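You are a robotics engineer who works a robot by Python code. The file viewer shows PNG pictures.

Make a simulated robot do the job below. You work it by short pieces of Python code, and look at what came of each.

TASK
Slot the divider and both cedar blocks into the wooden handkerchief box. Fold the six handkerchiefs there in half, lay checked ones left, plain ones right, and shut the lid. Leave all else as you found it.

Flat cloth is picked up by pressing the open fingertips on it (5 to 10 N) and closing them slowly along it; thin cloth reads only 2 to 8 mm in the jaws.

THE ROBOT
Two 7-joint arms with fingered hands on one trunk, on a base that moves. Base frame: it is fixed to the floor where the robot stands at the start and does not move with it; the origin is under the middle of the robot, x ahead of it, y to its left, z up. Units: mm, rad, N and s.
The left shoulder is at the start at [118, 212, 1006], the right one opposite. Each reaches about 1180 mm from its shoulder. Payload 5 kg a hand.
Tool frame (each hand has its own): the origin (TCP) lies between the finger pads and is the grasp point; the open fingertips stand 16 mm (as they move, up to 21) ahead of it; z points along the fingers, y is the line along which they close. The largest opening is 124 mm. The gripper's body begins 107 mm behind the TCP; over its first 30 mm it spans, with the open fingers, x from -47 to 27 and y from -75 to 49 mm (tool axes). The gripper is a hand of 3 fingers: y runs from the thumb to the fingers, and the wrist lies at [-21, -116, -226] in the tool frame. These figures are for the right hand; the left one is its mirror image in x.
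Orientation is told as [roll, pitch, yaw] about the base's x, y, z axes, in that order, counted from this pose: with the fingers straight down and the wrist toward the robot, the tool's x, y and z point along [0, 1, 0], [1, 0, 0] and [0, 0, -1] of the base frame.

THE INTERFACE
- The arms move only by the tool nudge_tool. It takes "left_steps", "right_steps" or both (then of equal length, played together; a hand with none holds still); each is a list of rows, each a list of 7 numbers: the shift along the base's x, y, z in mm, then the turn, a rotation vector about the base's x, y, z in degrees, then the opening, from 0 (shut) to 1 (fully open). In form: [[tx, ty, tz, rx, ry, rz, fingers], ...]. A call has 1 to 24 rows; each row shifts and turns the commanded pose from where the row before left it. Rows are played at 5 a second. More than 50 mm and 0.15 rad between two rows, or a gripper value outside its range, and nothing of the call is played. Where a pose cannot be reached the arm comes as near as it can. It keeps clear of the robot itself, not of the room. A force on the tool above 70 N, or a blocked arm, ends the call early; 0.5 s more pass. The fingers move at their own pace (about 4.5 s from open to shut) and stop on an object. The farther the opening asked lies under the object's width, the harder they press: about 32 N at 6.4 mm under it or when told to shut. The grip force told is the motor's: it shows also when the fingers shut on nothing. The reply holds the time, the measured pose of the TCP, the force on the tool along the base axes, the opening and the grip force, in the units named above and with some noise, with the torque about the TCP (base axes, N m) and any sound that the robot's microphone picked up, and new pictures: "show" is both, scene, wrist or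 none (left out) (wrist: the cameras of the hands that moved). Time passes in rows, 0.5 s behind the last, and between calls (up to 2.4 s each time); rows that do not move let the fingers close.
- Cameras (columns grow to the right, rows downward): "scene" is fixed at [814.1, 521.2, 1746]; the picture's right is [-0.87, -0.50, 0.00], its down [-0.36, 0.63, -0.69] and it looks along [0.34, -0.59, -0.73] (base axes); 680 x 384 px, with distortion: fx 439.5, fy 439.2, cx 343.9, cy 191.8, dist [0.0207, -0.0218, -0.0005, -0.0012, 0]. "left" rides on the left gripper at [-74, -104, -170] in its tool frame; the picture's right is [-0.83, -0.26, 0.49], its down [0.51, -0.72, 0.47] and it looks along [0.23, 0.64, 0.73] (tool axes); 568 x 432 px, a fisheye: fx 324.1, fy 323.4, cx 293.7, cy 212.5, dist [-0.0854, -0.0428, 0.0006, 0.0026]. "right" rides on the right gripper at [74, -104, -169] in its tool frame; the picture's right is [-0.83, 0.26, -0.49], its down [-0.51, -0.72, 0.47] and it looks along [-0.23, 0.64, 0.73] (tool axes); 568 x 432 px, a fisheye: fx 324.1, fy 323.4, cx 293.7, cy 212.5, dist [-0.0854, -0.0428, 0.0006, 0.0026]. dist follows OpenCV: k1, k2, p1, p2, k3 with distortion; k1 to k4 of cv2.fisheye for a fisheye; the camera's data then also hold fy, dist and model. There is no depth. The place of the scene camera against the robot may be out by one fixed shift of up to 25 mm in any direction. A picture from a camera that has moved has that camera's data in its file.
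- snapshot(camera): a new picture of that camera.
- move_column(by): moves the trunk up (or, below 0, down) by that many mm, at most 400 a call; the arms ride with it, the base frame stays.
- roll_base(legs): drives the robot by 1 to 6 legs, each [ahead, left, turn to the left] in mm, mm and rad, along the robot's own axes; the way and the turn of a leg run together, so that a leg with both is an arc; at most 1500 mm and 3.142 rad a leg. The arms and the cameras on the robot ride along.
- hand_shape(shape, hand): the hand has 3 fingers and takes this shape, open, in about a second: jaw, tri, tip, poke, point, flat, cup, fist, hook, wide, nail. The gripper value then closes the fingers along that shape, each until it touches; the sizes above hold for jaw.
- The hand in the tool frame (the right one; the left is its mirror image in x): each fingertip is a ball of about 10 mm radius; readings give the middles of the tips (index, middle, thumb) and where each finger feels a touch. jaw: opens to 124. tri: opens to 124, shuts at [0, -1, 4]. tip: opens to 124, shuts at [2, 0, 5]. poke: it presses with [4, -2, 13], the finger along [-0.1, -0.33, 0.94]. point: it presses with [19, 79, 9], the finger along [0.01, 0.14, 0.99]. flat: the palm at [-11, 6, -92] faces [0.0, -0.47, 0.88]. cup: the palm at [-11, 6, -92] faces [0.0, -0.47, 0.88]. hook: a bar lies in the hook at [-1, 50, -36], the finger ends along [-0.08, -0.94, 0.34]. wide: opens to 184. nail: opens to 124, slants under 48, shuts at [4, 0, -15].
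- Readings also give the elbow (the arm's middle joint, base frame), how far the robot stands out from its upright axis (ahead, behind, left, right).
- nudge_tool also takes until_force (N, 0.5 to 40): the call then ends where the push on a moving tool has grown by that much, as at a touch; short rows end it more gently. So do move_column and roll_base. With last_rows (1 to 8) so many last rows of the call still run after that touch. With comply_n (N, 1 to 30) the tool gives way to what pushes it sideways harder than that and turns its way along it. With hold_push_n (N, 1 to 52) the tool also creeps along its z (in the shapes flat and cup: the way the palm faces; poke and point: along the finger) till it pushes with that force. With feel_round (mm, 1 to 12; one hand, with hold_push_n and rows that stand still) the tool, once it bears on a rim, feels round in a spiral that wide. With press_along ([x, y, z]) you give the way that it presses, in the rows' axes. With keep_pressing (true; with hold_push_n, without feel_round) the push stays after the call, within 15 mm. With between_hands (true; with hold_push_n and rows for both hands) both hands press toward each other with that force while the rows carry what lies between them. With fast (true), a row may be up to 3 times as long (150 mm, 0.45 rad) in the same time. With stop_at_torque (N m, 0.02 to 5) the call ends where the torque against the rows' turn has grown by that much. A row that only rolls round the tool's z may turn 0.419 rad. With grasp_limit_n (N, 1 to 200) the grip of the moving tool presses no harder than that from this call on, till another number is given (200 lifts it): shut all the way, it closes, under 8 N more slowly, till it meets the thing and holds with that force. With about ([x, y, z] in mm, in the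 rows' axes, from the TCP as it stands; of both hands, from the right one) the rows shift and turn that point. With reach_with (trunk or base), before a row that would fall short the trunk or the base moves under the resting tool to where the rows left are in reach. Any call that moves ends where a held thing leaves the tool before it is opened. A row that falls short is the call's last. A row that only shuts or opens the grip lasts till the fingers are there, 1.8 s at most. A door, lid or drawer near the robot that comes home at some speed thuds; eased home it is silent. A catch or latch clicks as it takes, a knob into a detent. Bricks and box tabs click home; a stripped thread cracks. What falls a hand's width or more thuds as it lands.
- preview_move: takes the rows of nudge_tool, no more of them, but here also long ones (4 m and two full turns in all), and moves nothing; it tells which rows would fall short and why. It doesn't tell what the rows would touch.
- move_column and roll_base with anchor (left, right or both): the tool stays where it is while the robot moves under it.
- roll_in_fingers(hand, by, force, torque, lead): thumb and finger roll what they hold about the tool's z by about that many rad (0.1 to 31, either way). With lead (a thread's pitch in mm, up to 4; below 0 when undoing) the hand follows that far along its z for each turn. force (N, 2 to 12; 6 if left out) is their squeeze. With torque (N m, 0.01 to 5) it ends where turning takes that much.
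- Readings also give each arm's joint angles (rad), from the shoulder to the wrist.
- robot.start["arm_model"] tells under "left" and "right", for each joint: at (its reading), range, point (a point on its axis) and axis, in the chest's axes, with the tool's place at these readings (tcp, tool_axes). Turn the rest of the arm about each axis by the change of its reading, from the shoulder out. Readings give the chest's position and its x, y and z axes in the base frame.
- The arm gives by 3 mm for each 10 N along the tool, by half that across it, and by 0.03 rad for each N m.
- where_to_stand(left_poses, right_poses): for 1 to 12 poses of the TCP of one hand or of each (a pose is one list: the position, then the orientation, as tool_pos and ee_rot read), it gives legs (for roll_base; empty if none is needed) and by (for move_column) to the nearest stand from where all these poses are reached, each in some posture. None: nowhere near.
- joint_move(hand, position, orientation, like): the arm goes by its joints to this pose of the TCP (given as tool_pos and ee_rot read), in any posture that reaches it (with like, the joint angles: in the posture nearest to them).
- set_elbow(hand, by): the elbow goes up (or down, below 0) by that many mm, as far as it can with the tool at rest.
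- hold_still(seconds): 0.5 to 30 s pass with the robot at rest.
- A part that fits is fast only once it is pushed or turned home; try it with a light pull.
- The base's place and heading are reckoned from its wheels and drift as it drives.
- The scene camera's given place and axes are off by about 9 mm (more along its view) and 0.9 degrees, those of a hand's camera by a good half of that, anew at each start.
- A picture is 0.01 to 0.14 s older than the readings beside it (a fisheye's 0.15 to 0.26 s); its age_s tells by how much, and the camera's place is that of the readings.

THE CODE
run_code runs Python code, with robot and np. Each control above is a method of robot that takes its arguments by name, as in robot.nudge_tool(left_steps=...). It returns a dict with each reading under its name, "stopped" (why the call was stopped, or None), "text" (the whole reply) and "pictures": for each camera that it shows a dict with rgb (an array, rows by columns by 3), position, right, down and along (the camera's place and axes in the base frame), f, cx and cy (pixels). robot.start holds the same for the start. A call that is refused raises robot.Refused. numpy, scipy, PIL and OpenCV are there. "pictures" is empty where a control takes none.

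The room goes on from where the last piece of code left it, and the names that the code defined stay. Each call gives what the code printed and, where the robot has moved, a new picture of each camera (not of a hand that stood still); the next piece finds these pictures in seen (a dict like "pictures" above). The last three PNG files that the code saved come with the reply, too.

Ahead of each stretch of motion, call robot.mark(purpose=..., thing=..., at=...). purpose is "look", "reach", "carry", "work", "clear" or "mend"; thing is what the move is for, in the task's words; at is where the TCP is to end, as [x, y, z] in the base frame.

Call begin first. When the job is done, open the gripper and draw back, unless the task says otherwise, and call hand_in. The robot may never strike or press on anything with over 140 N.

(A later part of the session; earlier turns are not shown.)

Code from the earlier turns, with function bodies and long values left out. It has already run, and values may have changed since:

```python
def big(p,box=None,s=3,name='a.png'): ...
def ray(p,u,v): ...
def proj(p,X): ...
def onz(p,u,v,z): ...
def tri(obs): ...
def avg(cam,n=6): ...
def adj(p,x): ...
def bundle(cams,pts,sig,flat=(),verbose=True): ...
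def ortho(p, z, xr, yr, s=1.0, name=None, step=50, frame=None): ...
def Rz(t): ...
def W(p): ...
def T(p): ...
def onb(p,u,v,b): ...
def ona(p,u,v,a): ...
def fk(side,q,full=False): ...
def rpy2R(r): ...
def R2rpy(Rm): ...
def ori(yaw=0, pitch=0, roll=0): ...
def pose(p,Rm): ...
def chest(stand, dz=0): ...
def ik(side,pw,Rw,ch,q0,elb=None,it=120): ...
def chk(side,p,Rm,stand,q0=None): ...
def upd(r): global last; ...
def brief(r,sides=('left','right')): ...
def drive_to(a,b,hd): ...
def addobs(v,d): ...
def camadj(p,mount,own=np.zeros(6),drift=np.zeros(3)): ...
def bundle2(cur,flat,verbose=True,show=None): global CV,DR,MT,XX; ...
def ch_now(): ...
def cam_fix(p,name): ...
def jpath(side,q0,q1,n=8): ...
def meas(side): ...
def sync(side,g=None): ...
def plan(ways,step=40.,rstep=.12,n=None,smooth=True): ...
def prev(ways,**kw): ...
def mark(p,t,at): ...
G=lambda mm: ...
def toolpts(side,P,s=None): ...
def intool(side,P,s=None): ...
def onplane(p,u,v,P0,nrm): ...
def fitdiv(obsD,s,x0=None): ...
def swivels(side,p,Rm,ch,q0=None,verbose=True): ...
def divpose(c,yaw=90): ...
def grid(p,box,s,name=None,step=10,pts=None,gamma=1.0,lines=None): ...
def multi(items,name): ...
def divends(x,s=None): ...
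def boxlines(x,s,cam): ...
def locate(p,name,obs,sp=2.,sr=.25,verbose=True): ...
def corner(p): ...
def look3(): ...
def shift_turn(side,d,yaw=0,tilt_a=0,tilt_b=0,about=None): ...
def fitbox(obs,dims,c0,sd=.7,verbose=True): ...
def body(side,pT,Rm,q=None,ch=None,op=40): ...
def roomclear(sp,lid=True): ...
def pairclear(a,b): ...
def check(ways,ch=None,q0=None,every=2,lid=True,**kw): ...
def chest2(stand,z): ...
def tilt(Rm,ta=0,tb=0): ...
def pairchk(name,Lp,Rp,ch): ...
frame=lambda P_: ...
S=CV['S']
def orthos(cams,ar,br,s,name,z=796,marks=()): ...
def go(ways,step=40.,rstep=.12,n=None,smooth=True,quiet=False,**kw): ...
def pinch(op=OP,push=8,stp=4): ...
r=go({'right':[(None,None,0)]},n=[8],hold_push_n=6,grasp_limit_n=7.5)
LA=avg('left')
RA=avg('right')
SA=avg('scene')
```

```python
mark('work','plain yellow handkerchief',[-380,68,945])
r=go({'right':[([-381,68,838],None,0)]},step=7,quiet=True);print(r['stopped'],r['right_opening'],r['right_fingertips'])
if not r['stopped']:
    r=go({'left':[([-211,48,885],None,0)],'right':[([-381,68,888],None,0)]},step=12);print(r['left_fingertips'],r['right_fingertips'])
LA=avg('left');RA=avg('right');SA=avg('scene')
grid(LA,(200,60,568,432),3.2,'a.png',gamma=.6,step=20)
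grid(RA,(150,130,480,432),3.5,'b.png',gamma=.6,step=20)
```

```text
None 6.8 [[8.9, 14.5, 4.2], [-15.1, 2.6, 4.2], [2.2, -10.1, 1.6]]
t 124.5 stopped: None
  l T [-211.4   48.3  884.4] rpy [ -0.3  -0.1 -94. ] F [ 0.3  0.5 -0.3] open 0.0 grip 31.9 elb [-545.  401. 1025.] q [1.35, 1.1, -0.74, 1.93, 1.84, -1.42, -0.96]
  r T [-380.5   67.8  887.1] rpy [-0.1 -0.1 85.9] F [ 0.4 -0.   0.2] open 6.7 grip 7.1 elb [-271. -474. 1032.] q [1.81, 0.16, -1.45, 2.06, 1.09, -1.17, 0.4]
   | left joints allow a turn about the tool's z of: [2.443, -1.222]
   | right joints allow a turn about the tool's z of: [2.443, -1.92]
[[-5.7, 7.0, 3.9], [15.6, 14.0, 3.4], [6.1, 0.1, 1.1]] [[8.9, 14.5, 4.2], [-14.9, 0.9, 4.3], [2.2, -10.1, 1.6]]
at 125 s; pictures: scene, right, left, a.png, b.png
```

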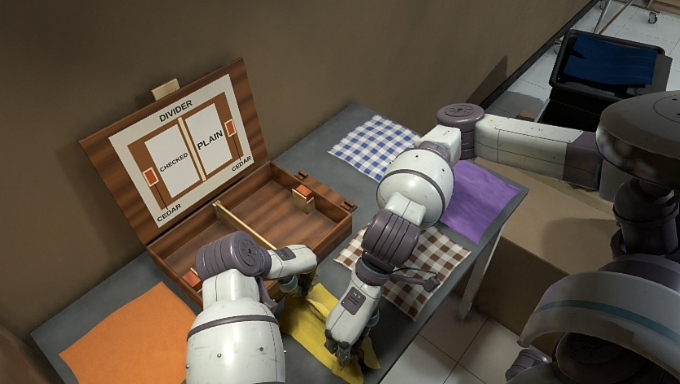

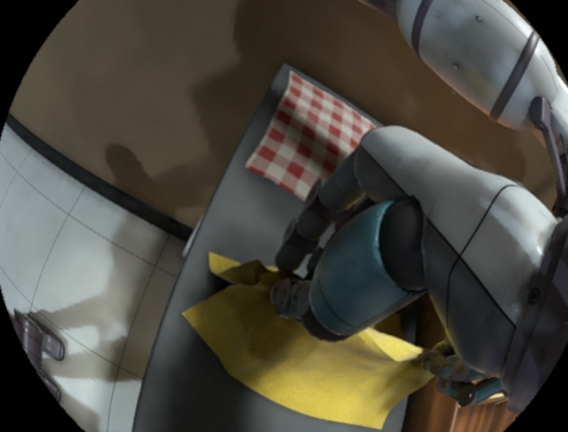

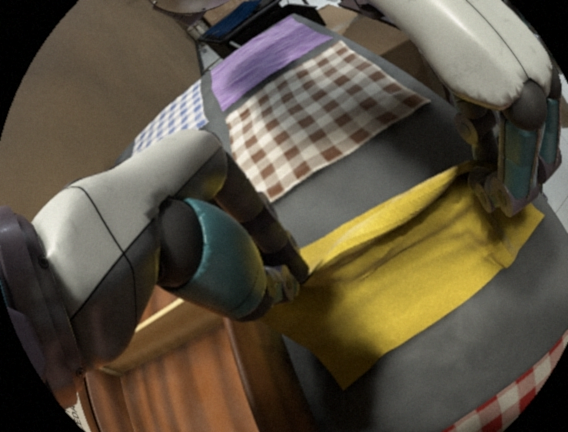

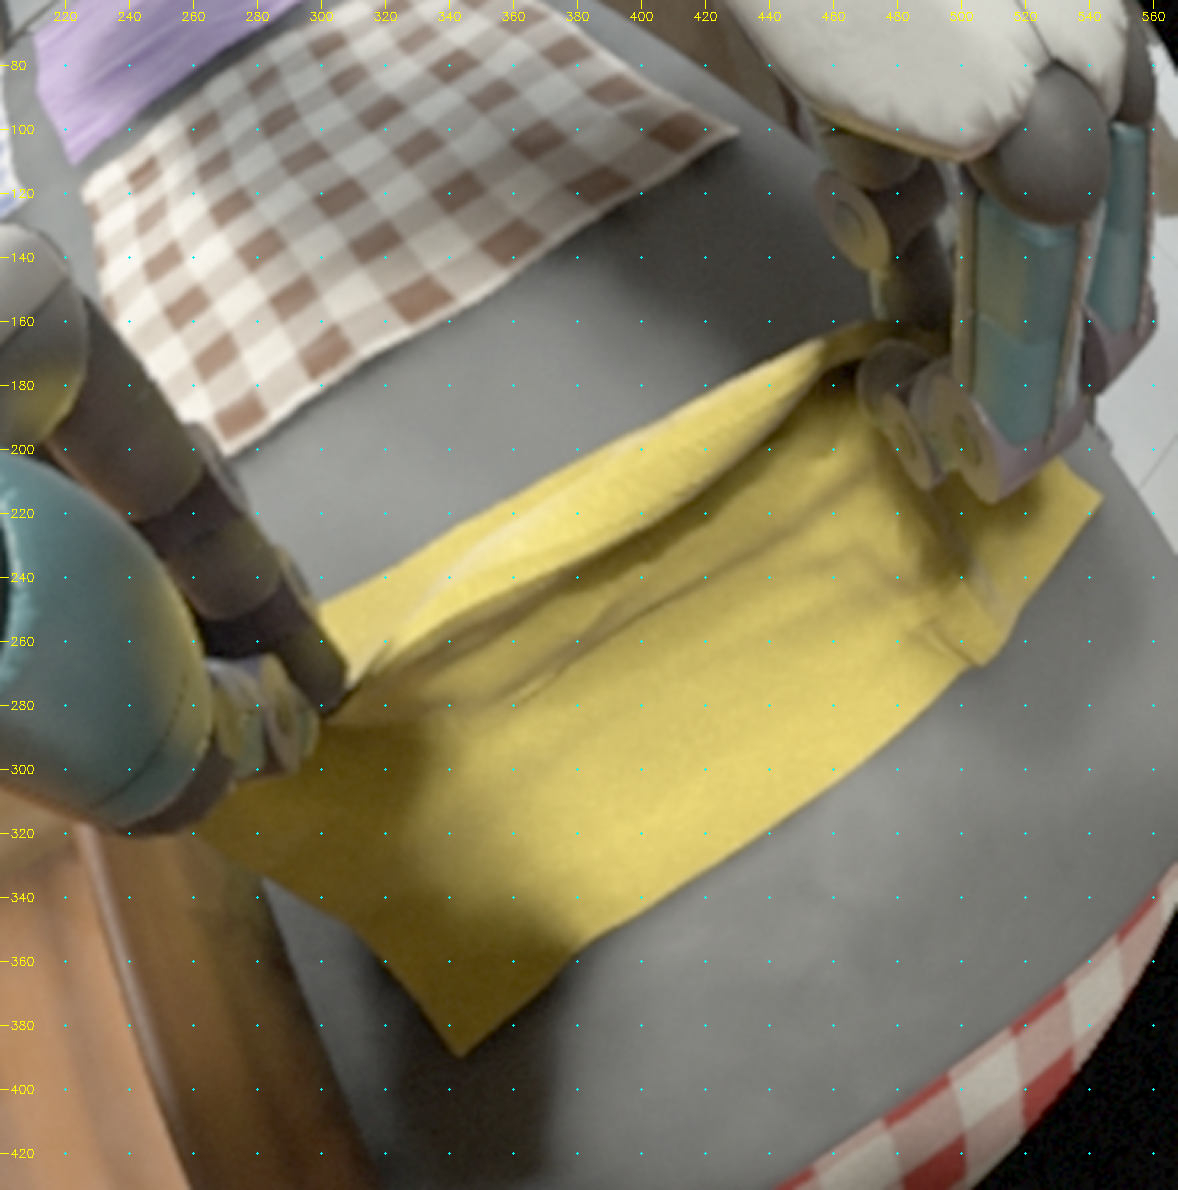

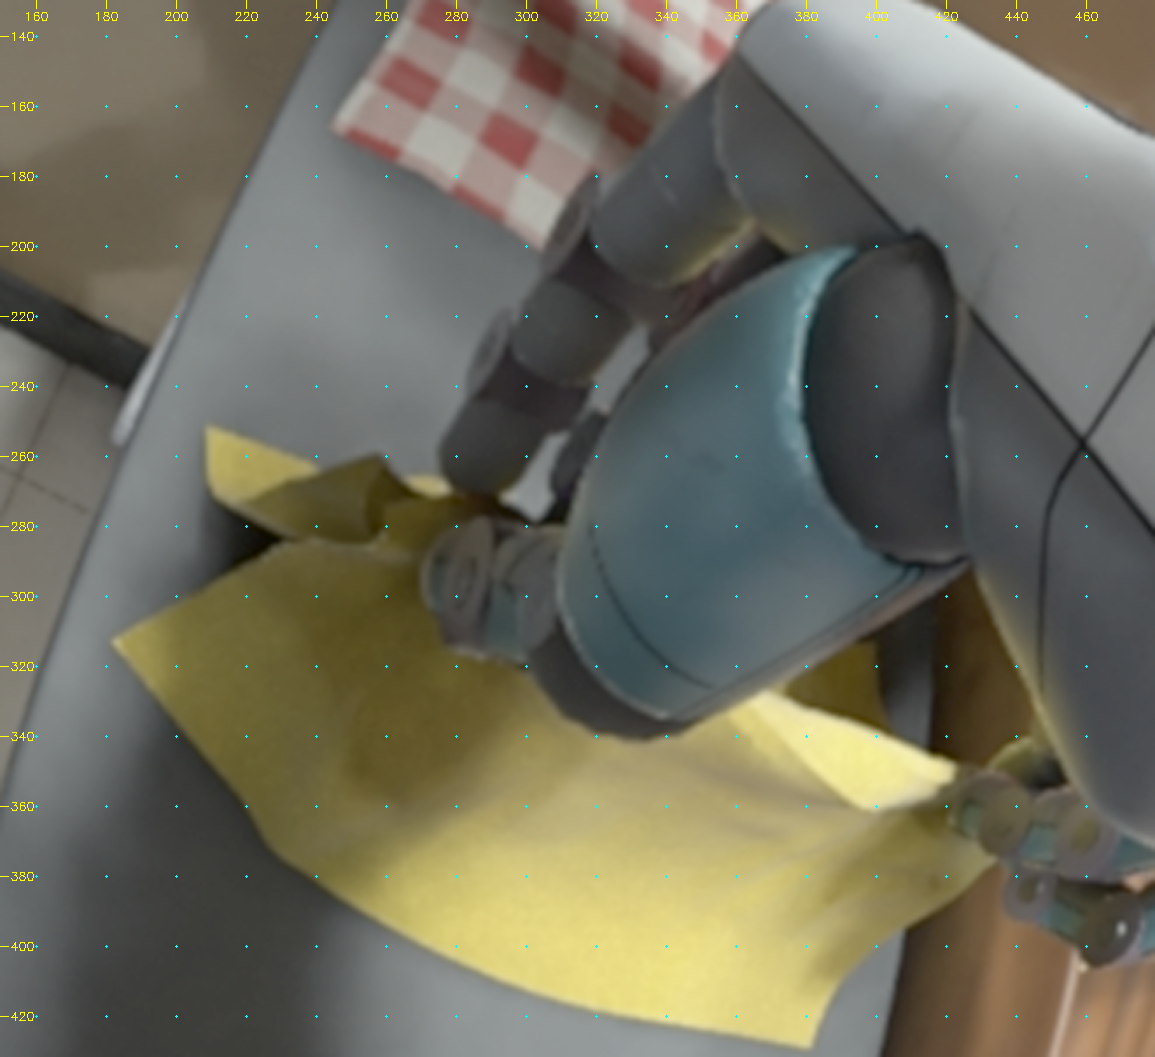

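```python
r=go({'left':[([-209,45,950],None,0),([-205,35,1020],ori(-91),0)],'right':[([-379,62,952],None,0),([-376,38,1022],ori(89),0)]},step=[16,18]);print(r['left_fingertips'],r['right_fingertips'])
LA=avg('left');RA=avg('right');SA=avg('scene')
grid(LA,(240,120,568,432),4,'a.png',gamma=.6,step=20)
grid(RA,(150,200,480,432),4,'b.png',gamma=.6,step=20)
grid(SA,(260,220,400,384),7,'c.png',gamma=.6,step=20)
```

```text
t 127.1 stopped: None
  l T [-205.3   34.9 1019. ] rpy [ -0.2   0.  -90.8] F [ 0.5 -0.2 -0.2] open 0.0 grip 32.2 elb [-505.  391. 1059.] q [1.55, 1.06, -0.68, 1.94, 1.91, -1.56, -0.75]
  r T [-376.1   37.5 1021.2] rpy [-0.1 -0.1 88.9] F [ 0.  -0.2  0. ] open 6.7 grip 7.1 elb [-255. -487. 1110.] q [1.96, 0.18, -1.27, 2.1, 1.35, -1.28, 0.35]
   | left joints allow a turn about the tool's z of: [2.443, -1.222]
   | right joints allow a turn about the tool's z of: [2.793, -1.92]
[[-5.7, 7.0, 3.9], [15.6, 14.0, 3.4], [6.1, 0.1, 1.1]] [[8.9, 14.5, 4.2], [-14.9, 0.9, 4.3], [2.2, -10.1, 1.6]]
at 128 s; pictures: scene, right, left, a.png, b.png, c.png
```

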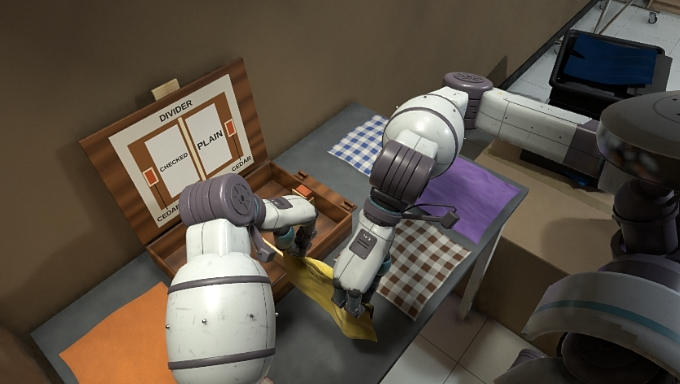

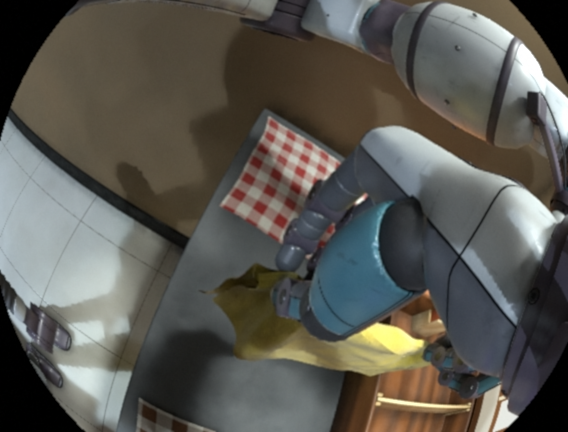

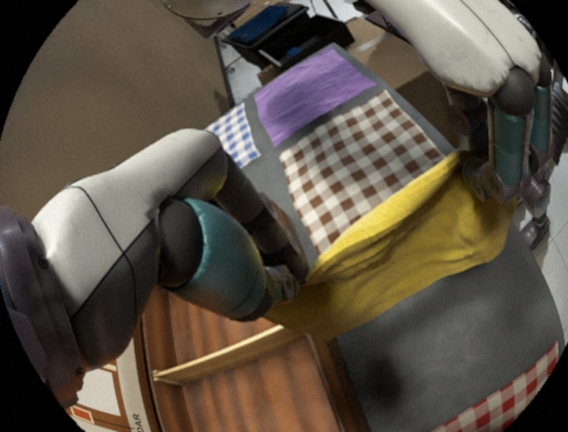

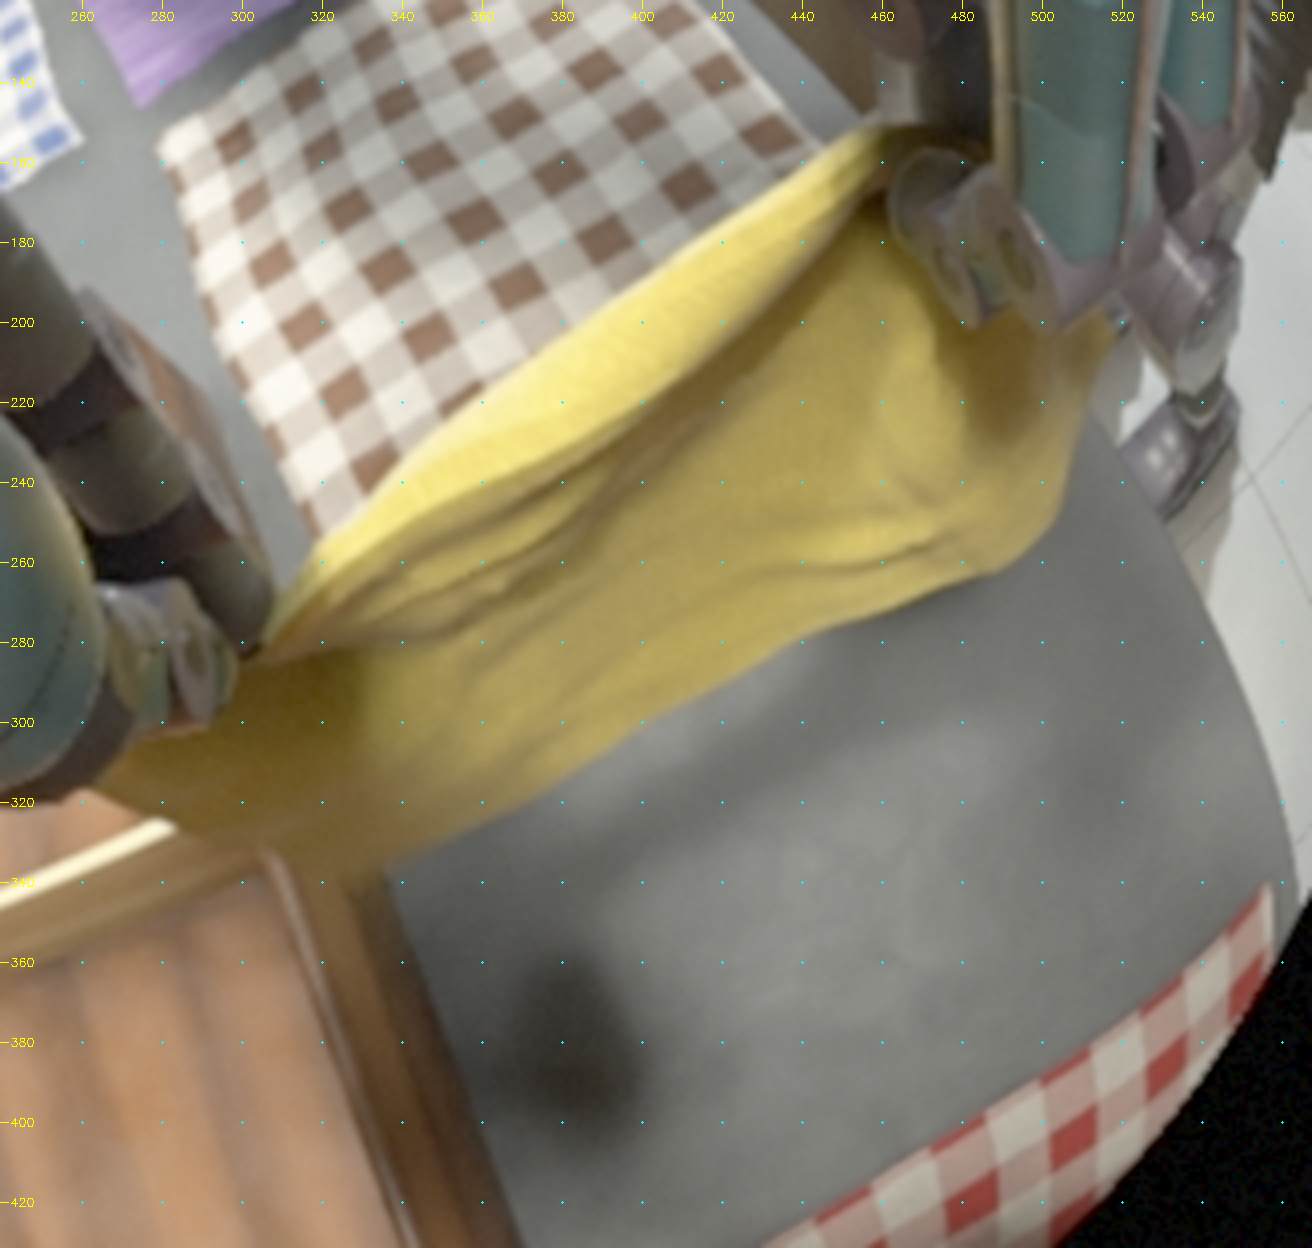

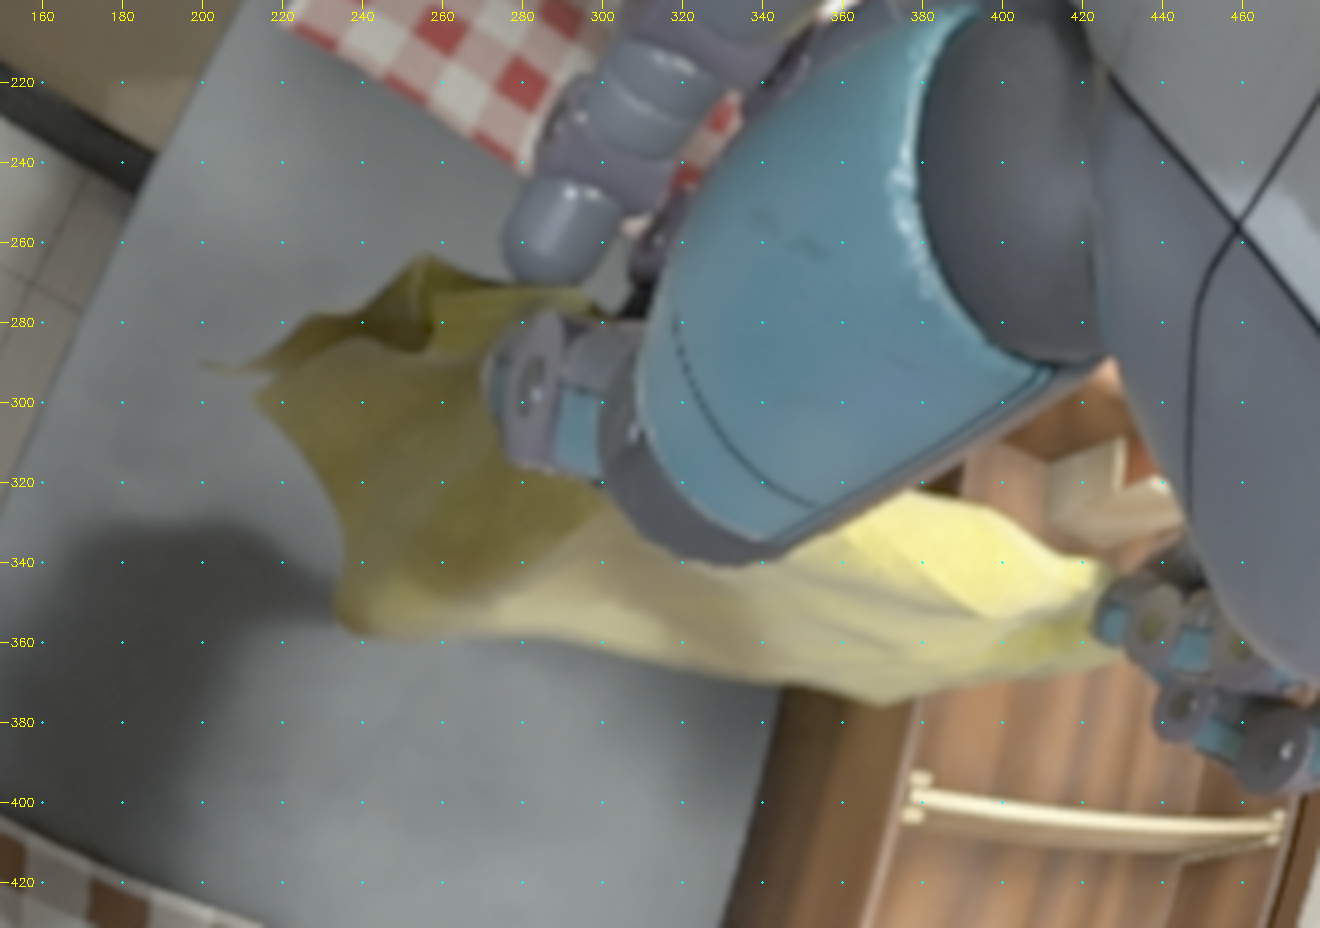

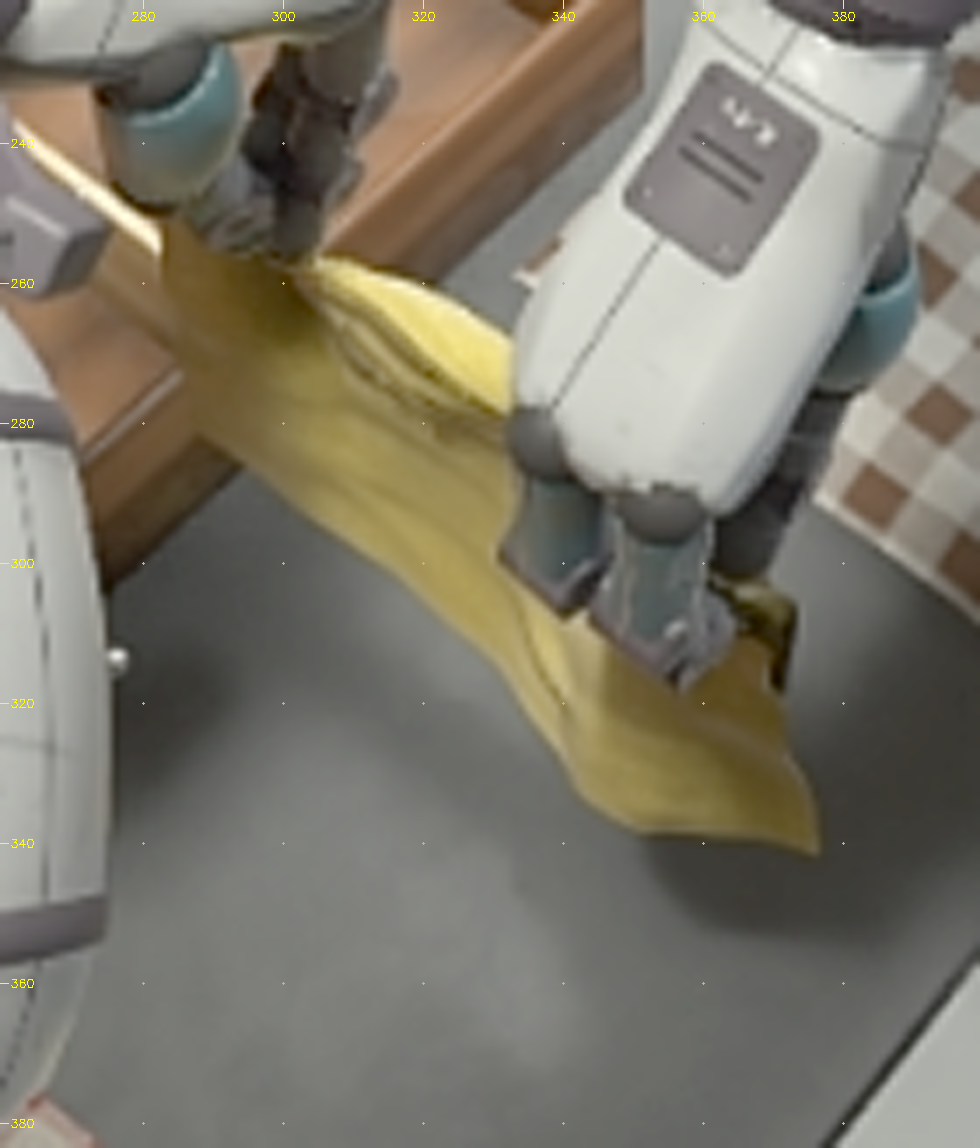

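```python
lA=cam_fix(LA,'left');rA=cam_fix(RA,'right')
for n,o in dict(nl=[(S,376.5,341.5),(rA,200,290)],nl2=[(S,376.5,341.5),(lA,518,202)],bulge=[(S,346,336),(lA,488,262)],fl=[(S,286,280),(lA,315,338)],pinchL=[(S,302,258),(lA,302,283),(rA,426,346)],top_near=[(S,371,304),(rA,256,263)]).items():
    x,e_=tri(o);print(n,T(x),e_)
for z in(900,915,930): print(z,'R edge',[T(onz(rA,*uv,z)).round() for uv in[(212,299),(235,357),(290,360),(368,376)]],'L edge',[T(onz(lA,*uv,z)).round() for uv in[(488,262),(440,279),(380,313),(325,340)]])
```

```text
nl [-416.7   41.2  906.3] [0.2, 0.2]
nl2 [-415.1   37.8  898.7] [0.6, 0.6]
bulge [-354.4   60.   871.6] [0.6, 0.6]
fl [-105.4   -0.3  752.1] [5.2, 5.2]
pinchL [-213.6   37.3  999.2] [7.0, 7.0, 1.6]
top_near [-398.3   35.  1017.7] [5.0, 5.0]
900 R edge [array([-402.,   41.,  900.]), array([-361.,   -5.,  900.]), array([-305.,   14.,  900.]), array([-198.,   23.,  900.])] L edge [array([-347.,   68.,  900.]), array([-298.,   54.,  900.]), array([-233.,   52.,  900.]), array([-172.,   52.,  900.])]
915 R edge [array([-404.,   36.,  915.]), array([-366.,   -8.,  915.]), array([-313.,   10.,  915.]), array([-211.,   19.,  915.])] L edge [array([-344.,   72.,  915.]), array([-297.,   58.,  915.]), array([-235.,   57.,  915.]), array([-178.,   57.,  915.])]
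930 R edge [array([-406.,   30.,  930.]), array([-370.,  -11.,  930.]), array([-320.,    6.,  930.]), array([-224.,   14.,  930.])] L edge [array([-340.,   76.,  930.]), array([-296.,   63.,  930.]), array([-237.,   62.,  930.]), array([-183.,   61.,  930.])]
at 128 s; pictures: none, as the robot has not moved
```

```python
mark('carry','plain yellow handkerchief',[86,-125,825])
RLf=tilt(ori(-90),0,-9);RRn=tilt(ori(90),0,-4)
ways={'left':[([-80,-10,1035],tilt(ori(-90),0,-4),0),([75,-52,1030],RLf,0),([87,-52,1000],None,0),([87,-48,960],None,0)],
      'right':[([-251,-10,1037],tilt(ori(90),0,-2),0),([-96,-52,1032],RRn,0),([-84,-52,1002],None,0),([-84,-48,962],None,0)]}
check(ways,step=[24,24,12,12],every=4)
r=go(ways,step=[24,24,12,12])
LA=avg('left');RA=avg('right');SA=avg('scene')
grid(LA,(240,120,568,432),4,'a.png',gamma=.6,step=20)
grid(RA,(150,170,480,432),4,'b.png',gamma=.6,step=20)
grid(SA,(190,140,350,300),7,'c.png',gamma=.6,step=20)
```

```text
0 (88, 11, 7) l e0 elb[-486, 379, 1057] {} | r e0 elb[-257, -499, 1111] {}
4 (83, 11, 7) l e0 elb[-420, 330, 1056] {} | r e0 elb[-262, -536, 1114] {}
8 (78, 11, 7) l e0 elb[-359, 267, 1067] {} | r e0 elb[-266, -553, 1113] {}
12 (69, 14, 7) l e0 elb[-320, 213, 1085] {} | r e0 elb[-265, -549, 1114] {}
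16 (69, 14, 7) l e0 elb[-320, 207, 1070] {} | r e0 elb[-268, -548, 1094] {}
19 (71, 14, 7) l e0 elb[-326, 210, 1055] {} | r e0 elb[-271, -547, 1078] {}
t 133.3 stopped: None
  l T [ 87.2 -48.7 960.6] rpy [  9.   -0.1 -90. ] F [-1.  -0.4  0.5] open 0.0 grip 31.6 elb [-325.  211. 1056.] q [1.78, 0.54, -0.86, 1.16, 1.59, -1.5, -1.13]
  r T [-84.  -48.4 961.6] rpy [-4.2  0.1 89.9] F [1.2 0.1 0.3] open 6.6 grip 7.4 elb [-272. -547. 1077.] q [1.89, 0.3, -1.22, 1.56, 1.52, -1.22, -0.41]
   | left joints allow a turn about the tool's z of: [1.92, -1.396]
   | right joints allow a turn about the tool's z of: [2.094, -1.745]
at 134 s; pictures: scene, right, left, a.png, b.png, c.png
```

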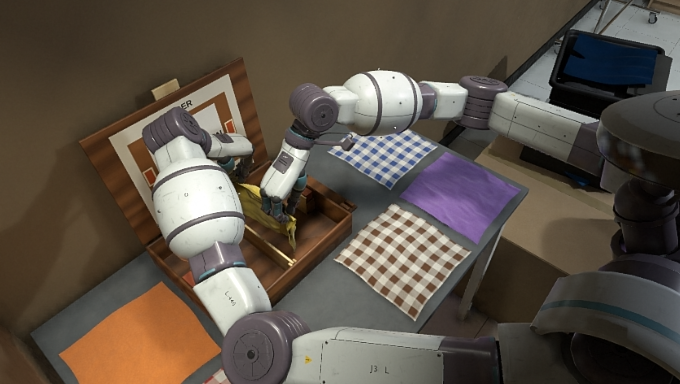

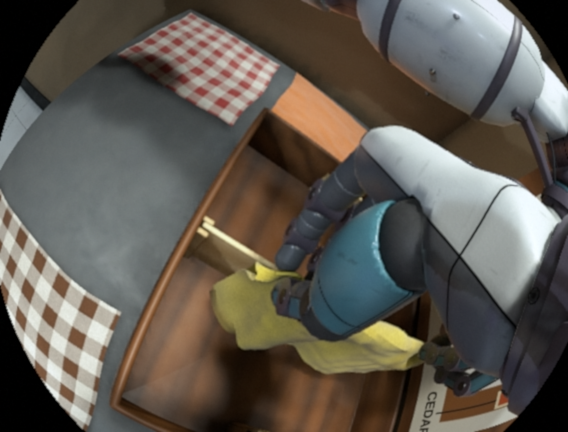

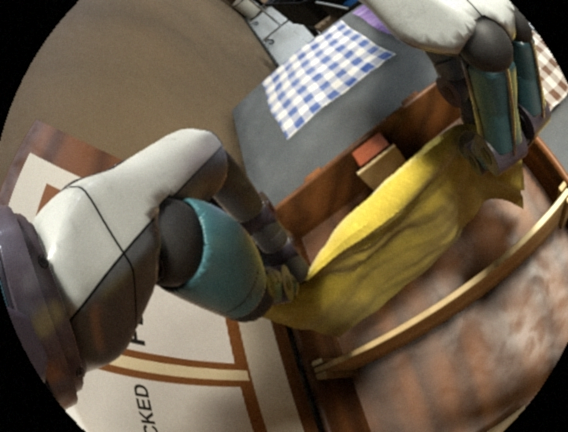

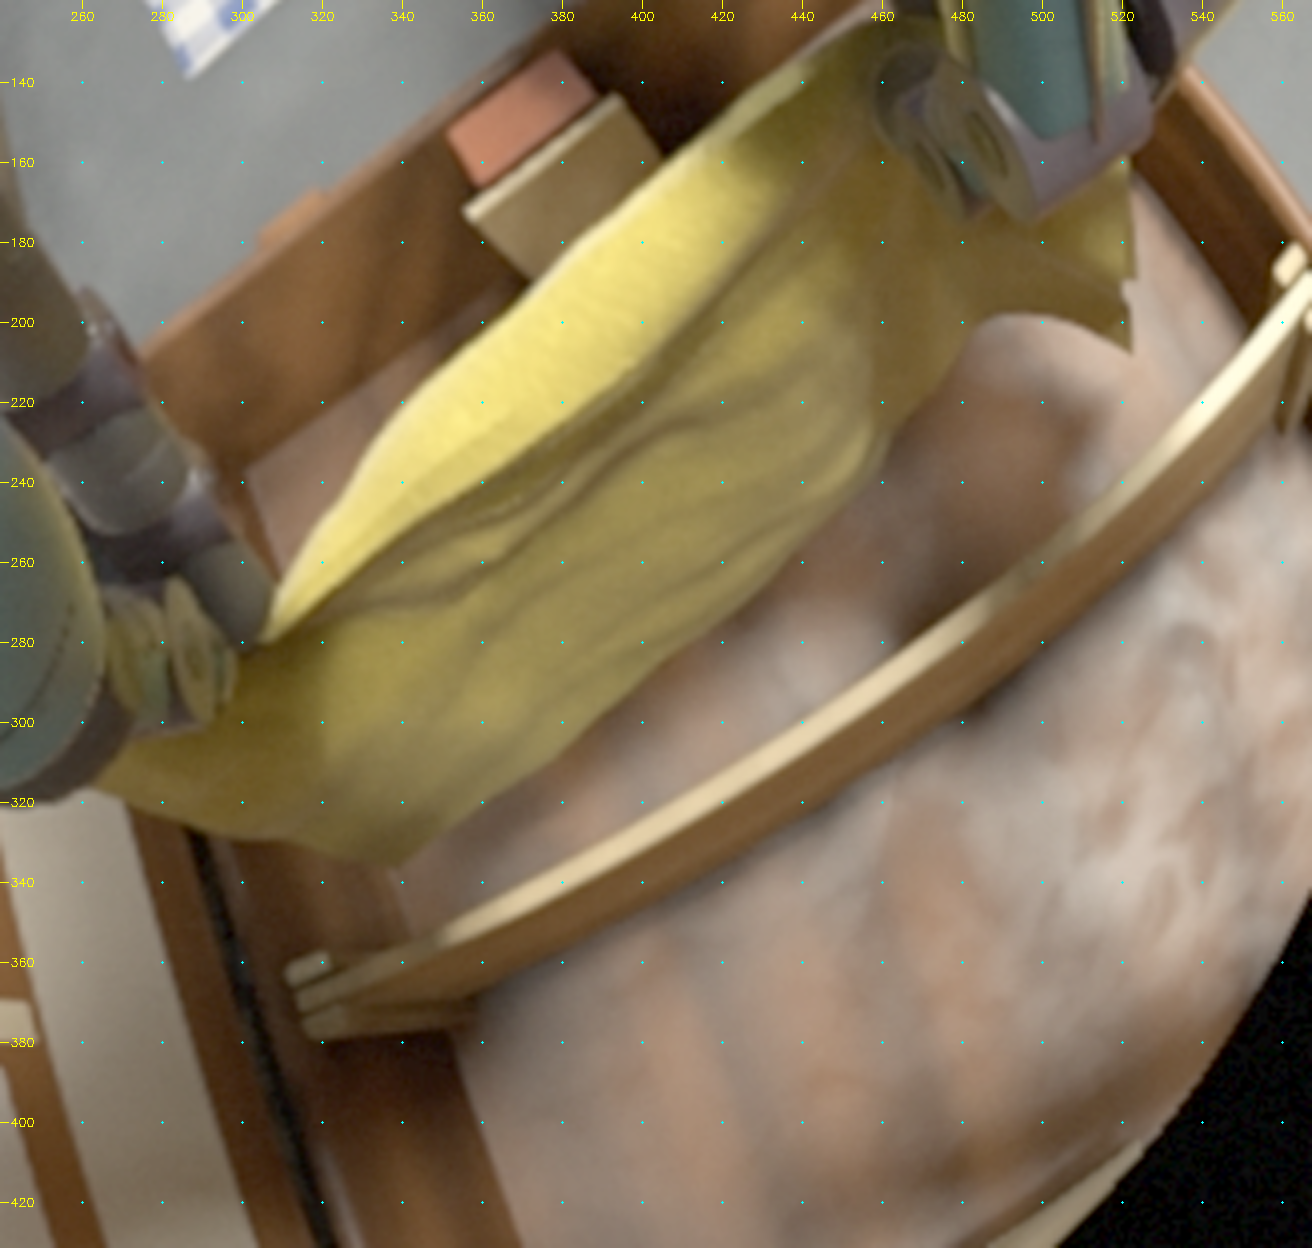

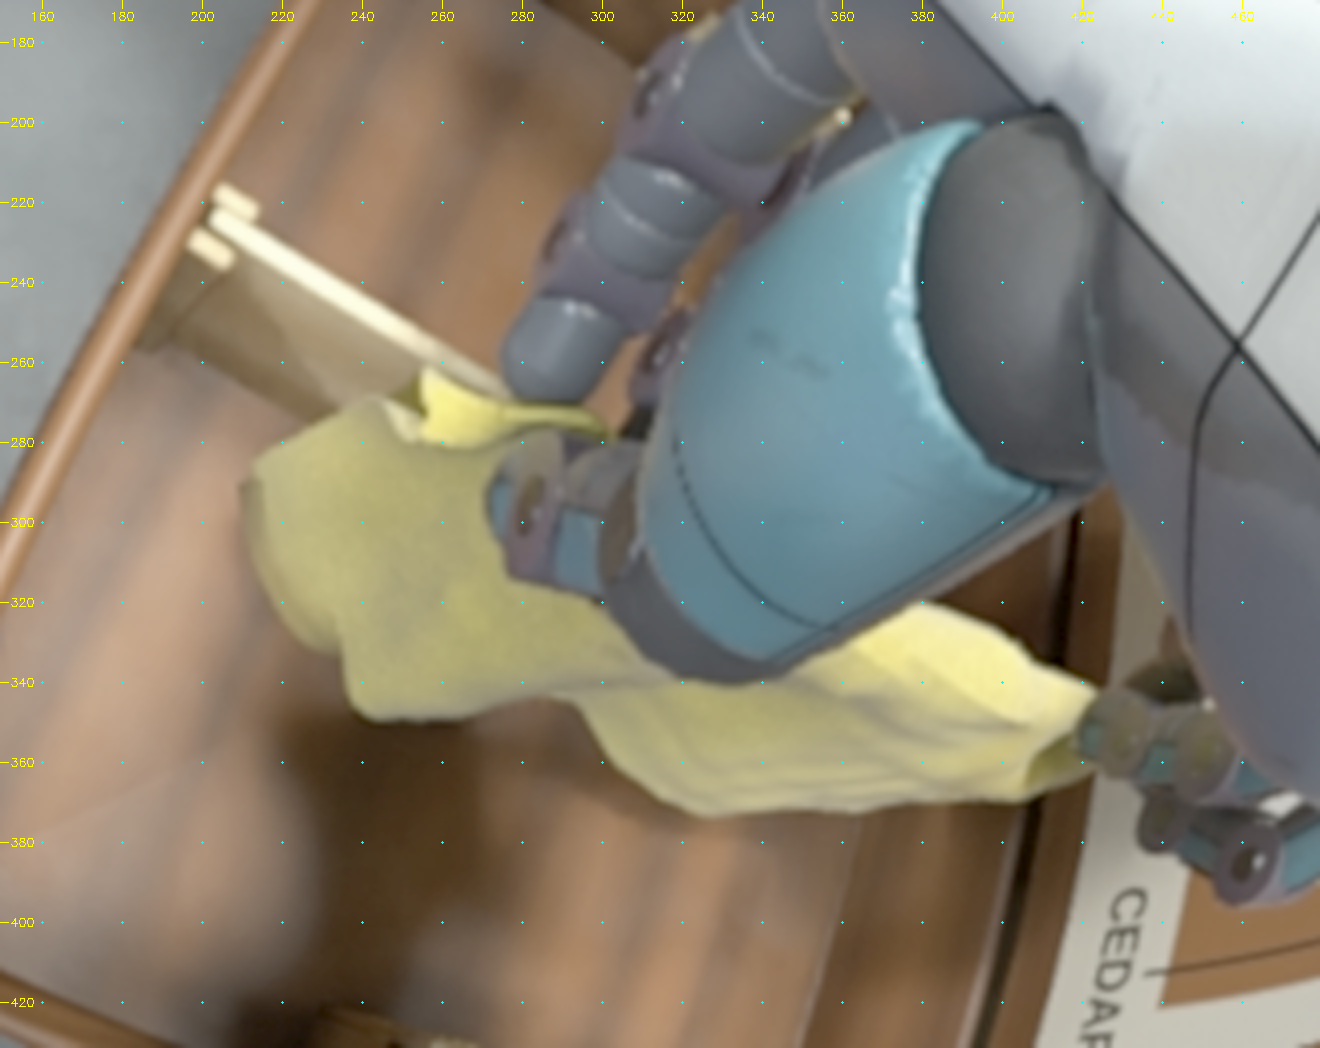

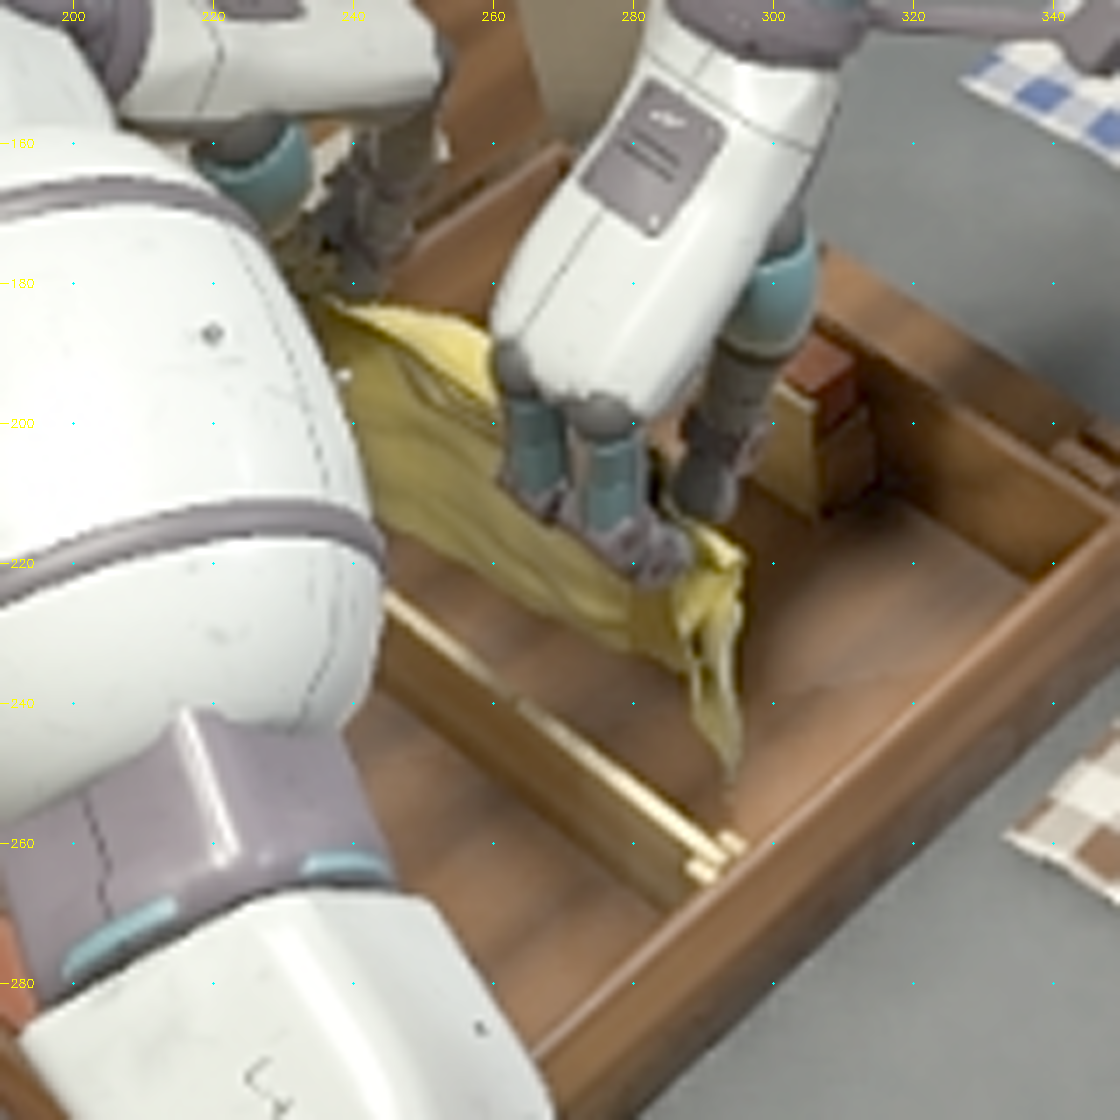

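```python
aL,aR=86,-83
def lw(pts_,dzL=0,dzR=1,g=0):
    return {'left':[([aL,b,z+dzL],tilt(RLf,ta),g) for b,z,ta in pts_],'right':[([aR,b,z+dzR],tilt(RRn,ta),g) for b,z,ta in pts_]}
r=go(lw([(2,948,0),(-4,926,0),(-55,880,4)]),step=[10,6,9],quiet=True);print(r['stopped'])
LA=avg('left');RA=avg('right');SA=avg('scene')
grid(LA,(240,80,568,400),4,'a.png',gamma=.6,step=20)
grid(RA,(150,170,480,432),4,'b.png',gamma=.6,step=20)
```

```text
None
at 138 s; pictures: scene, right, left, a.png, b.png
```

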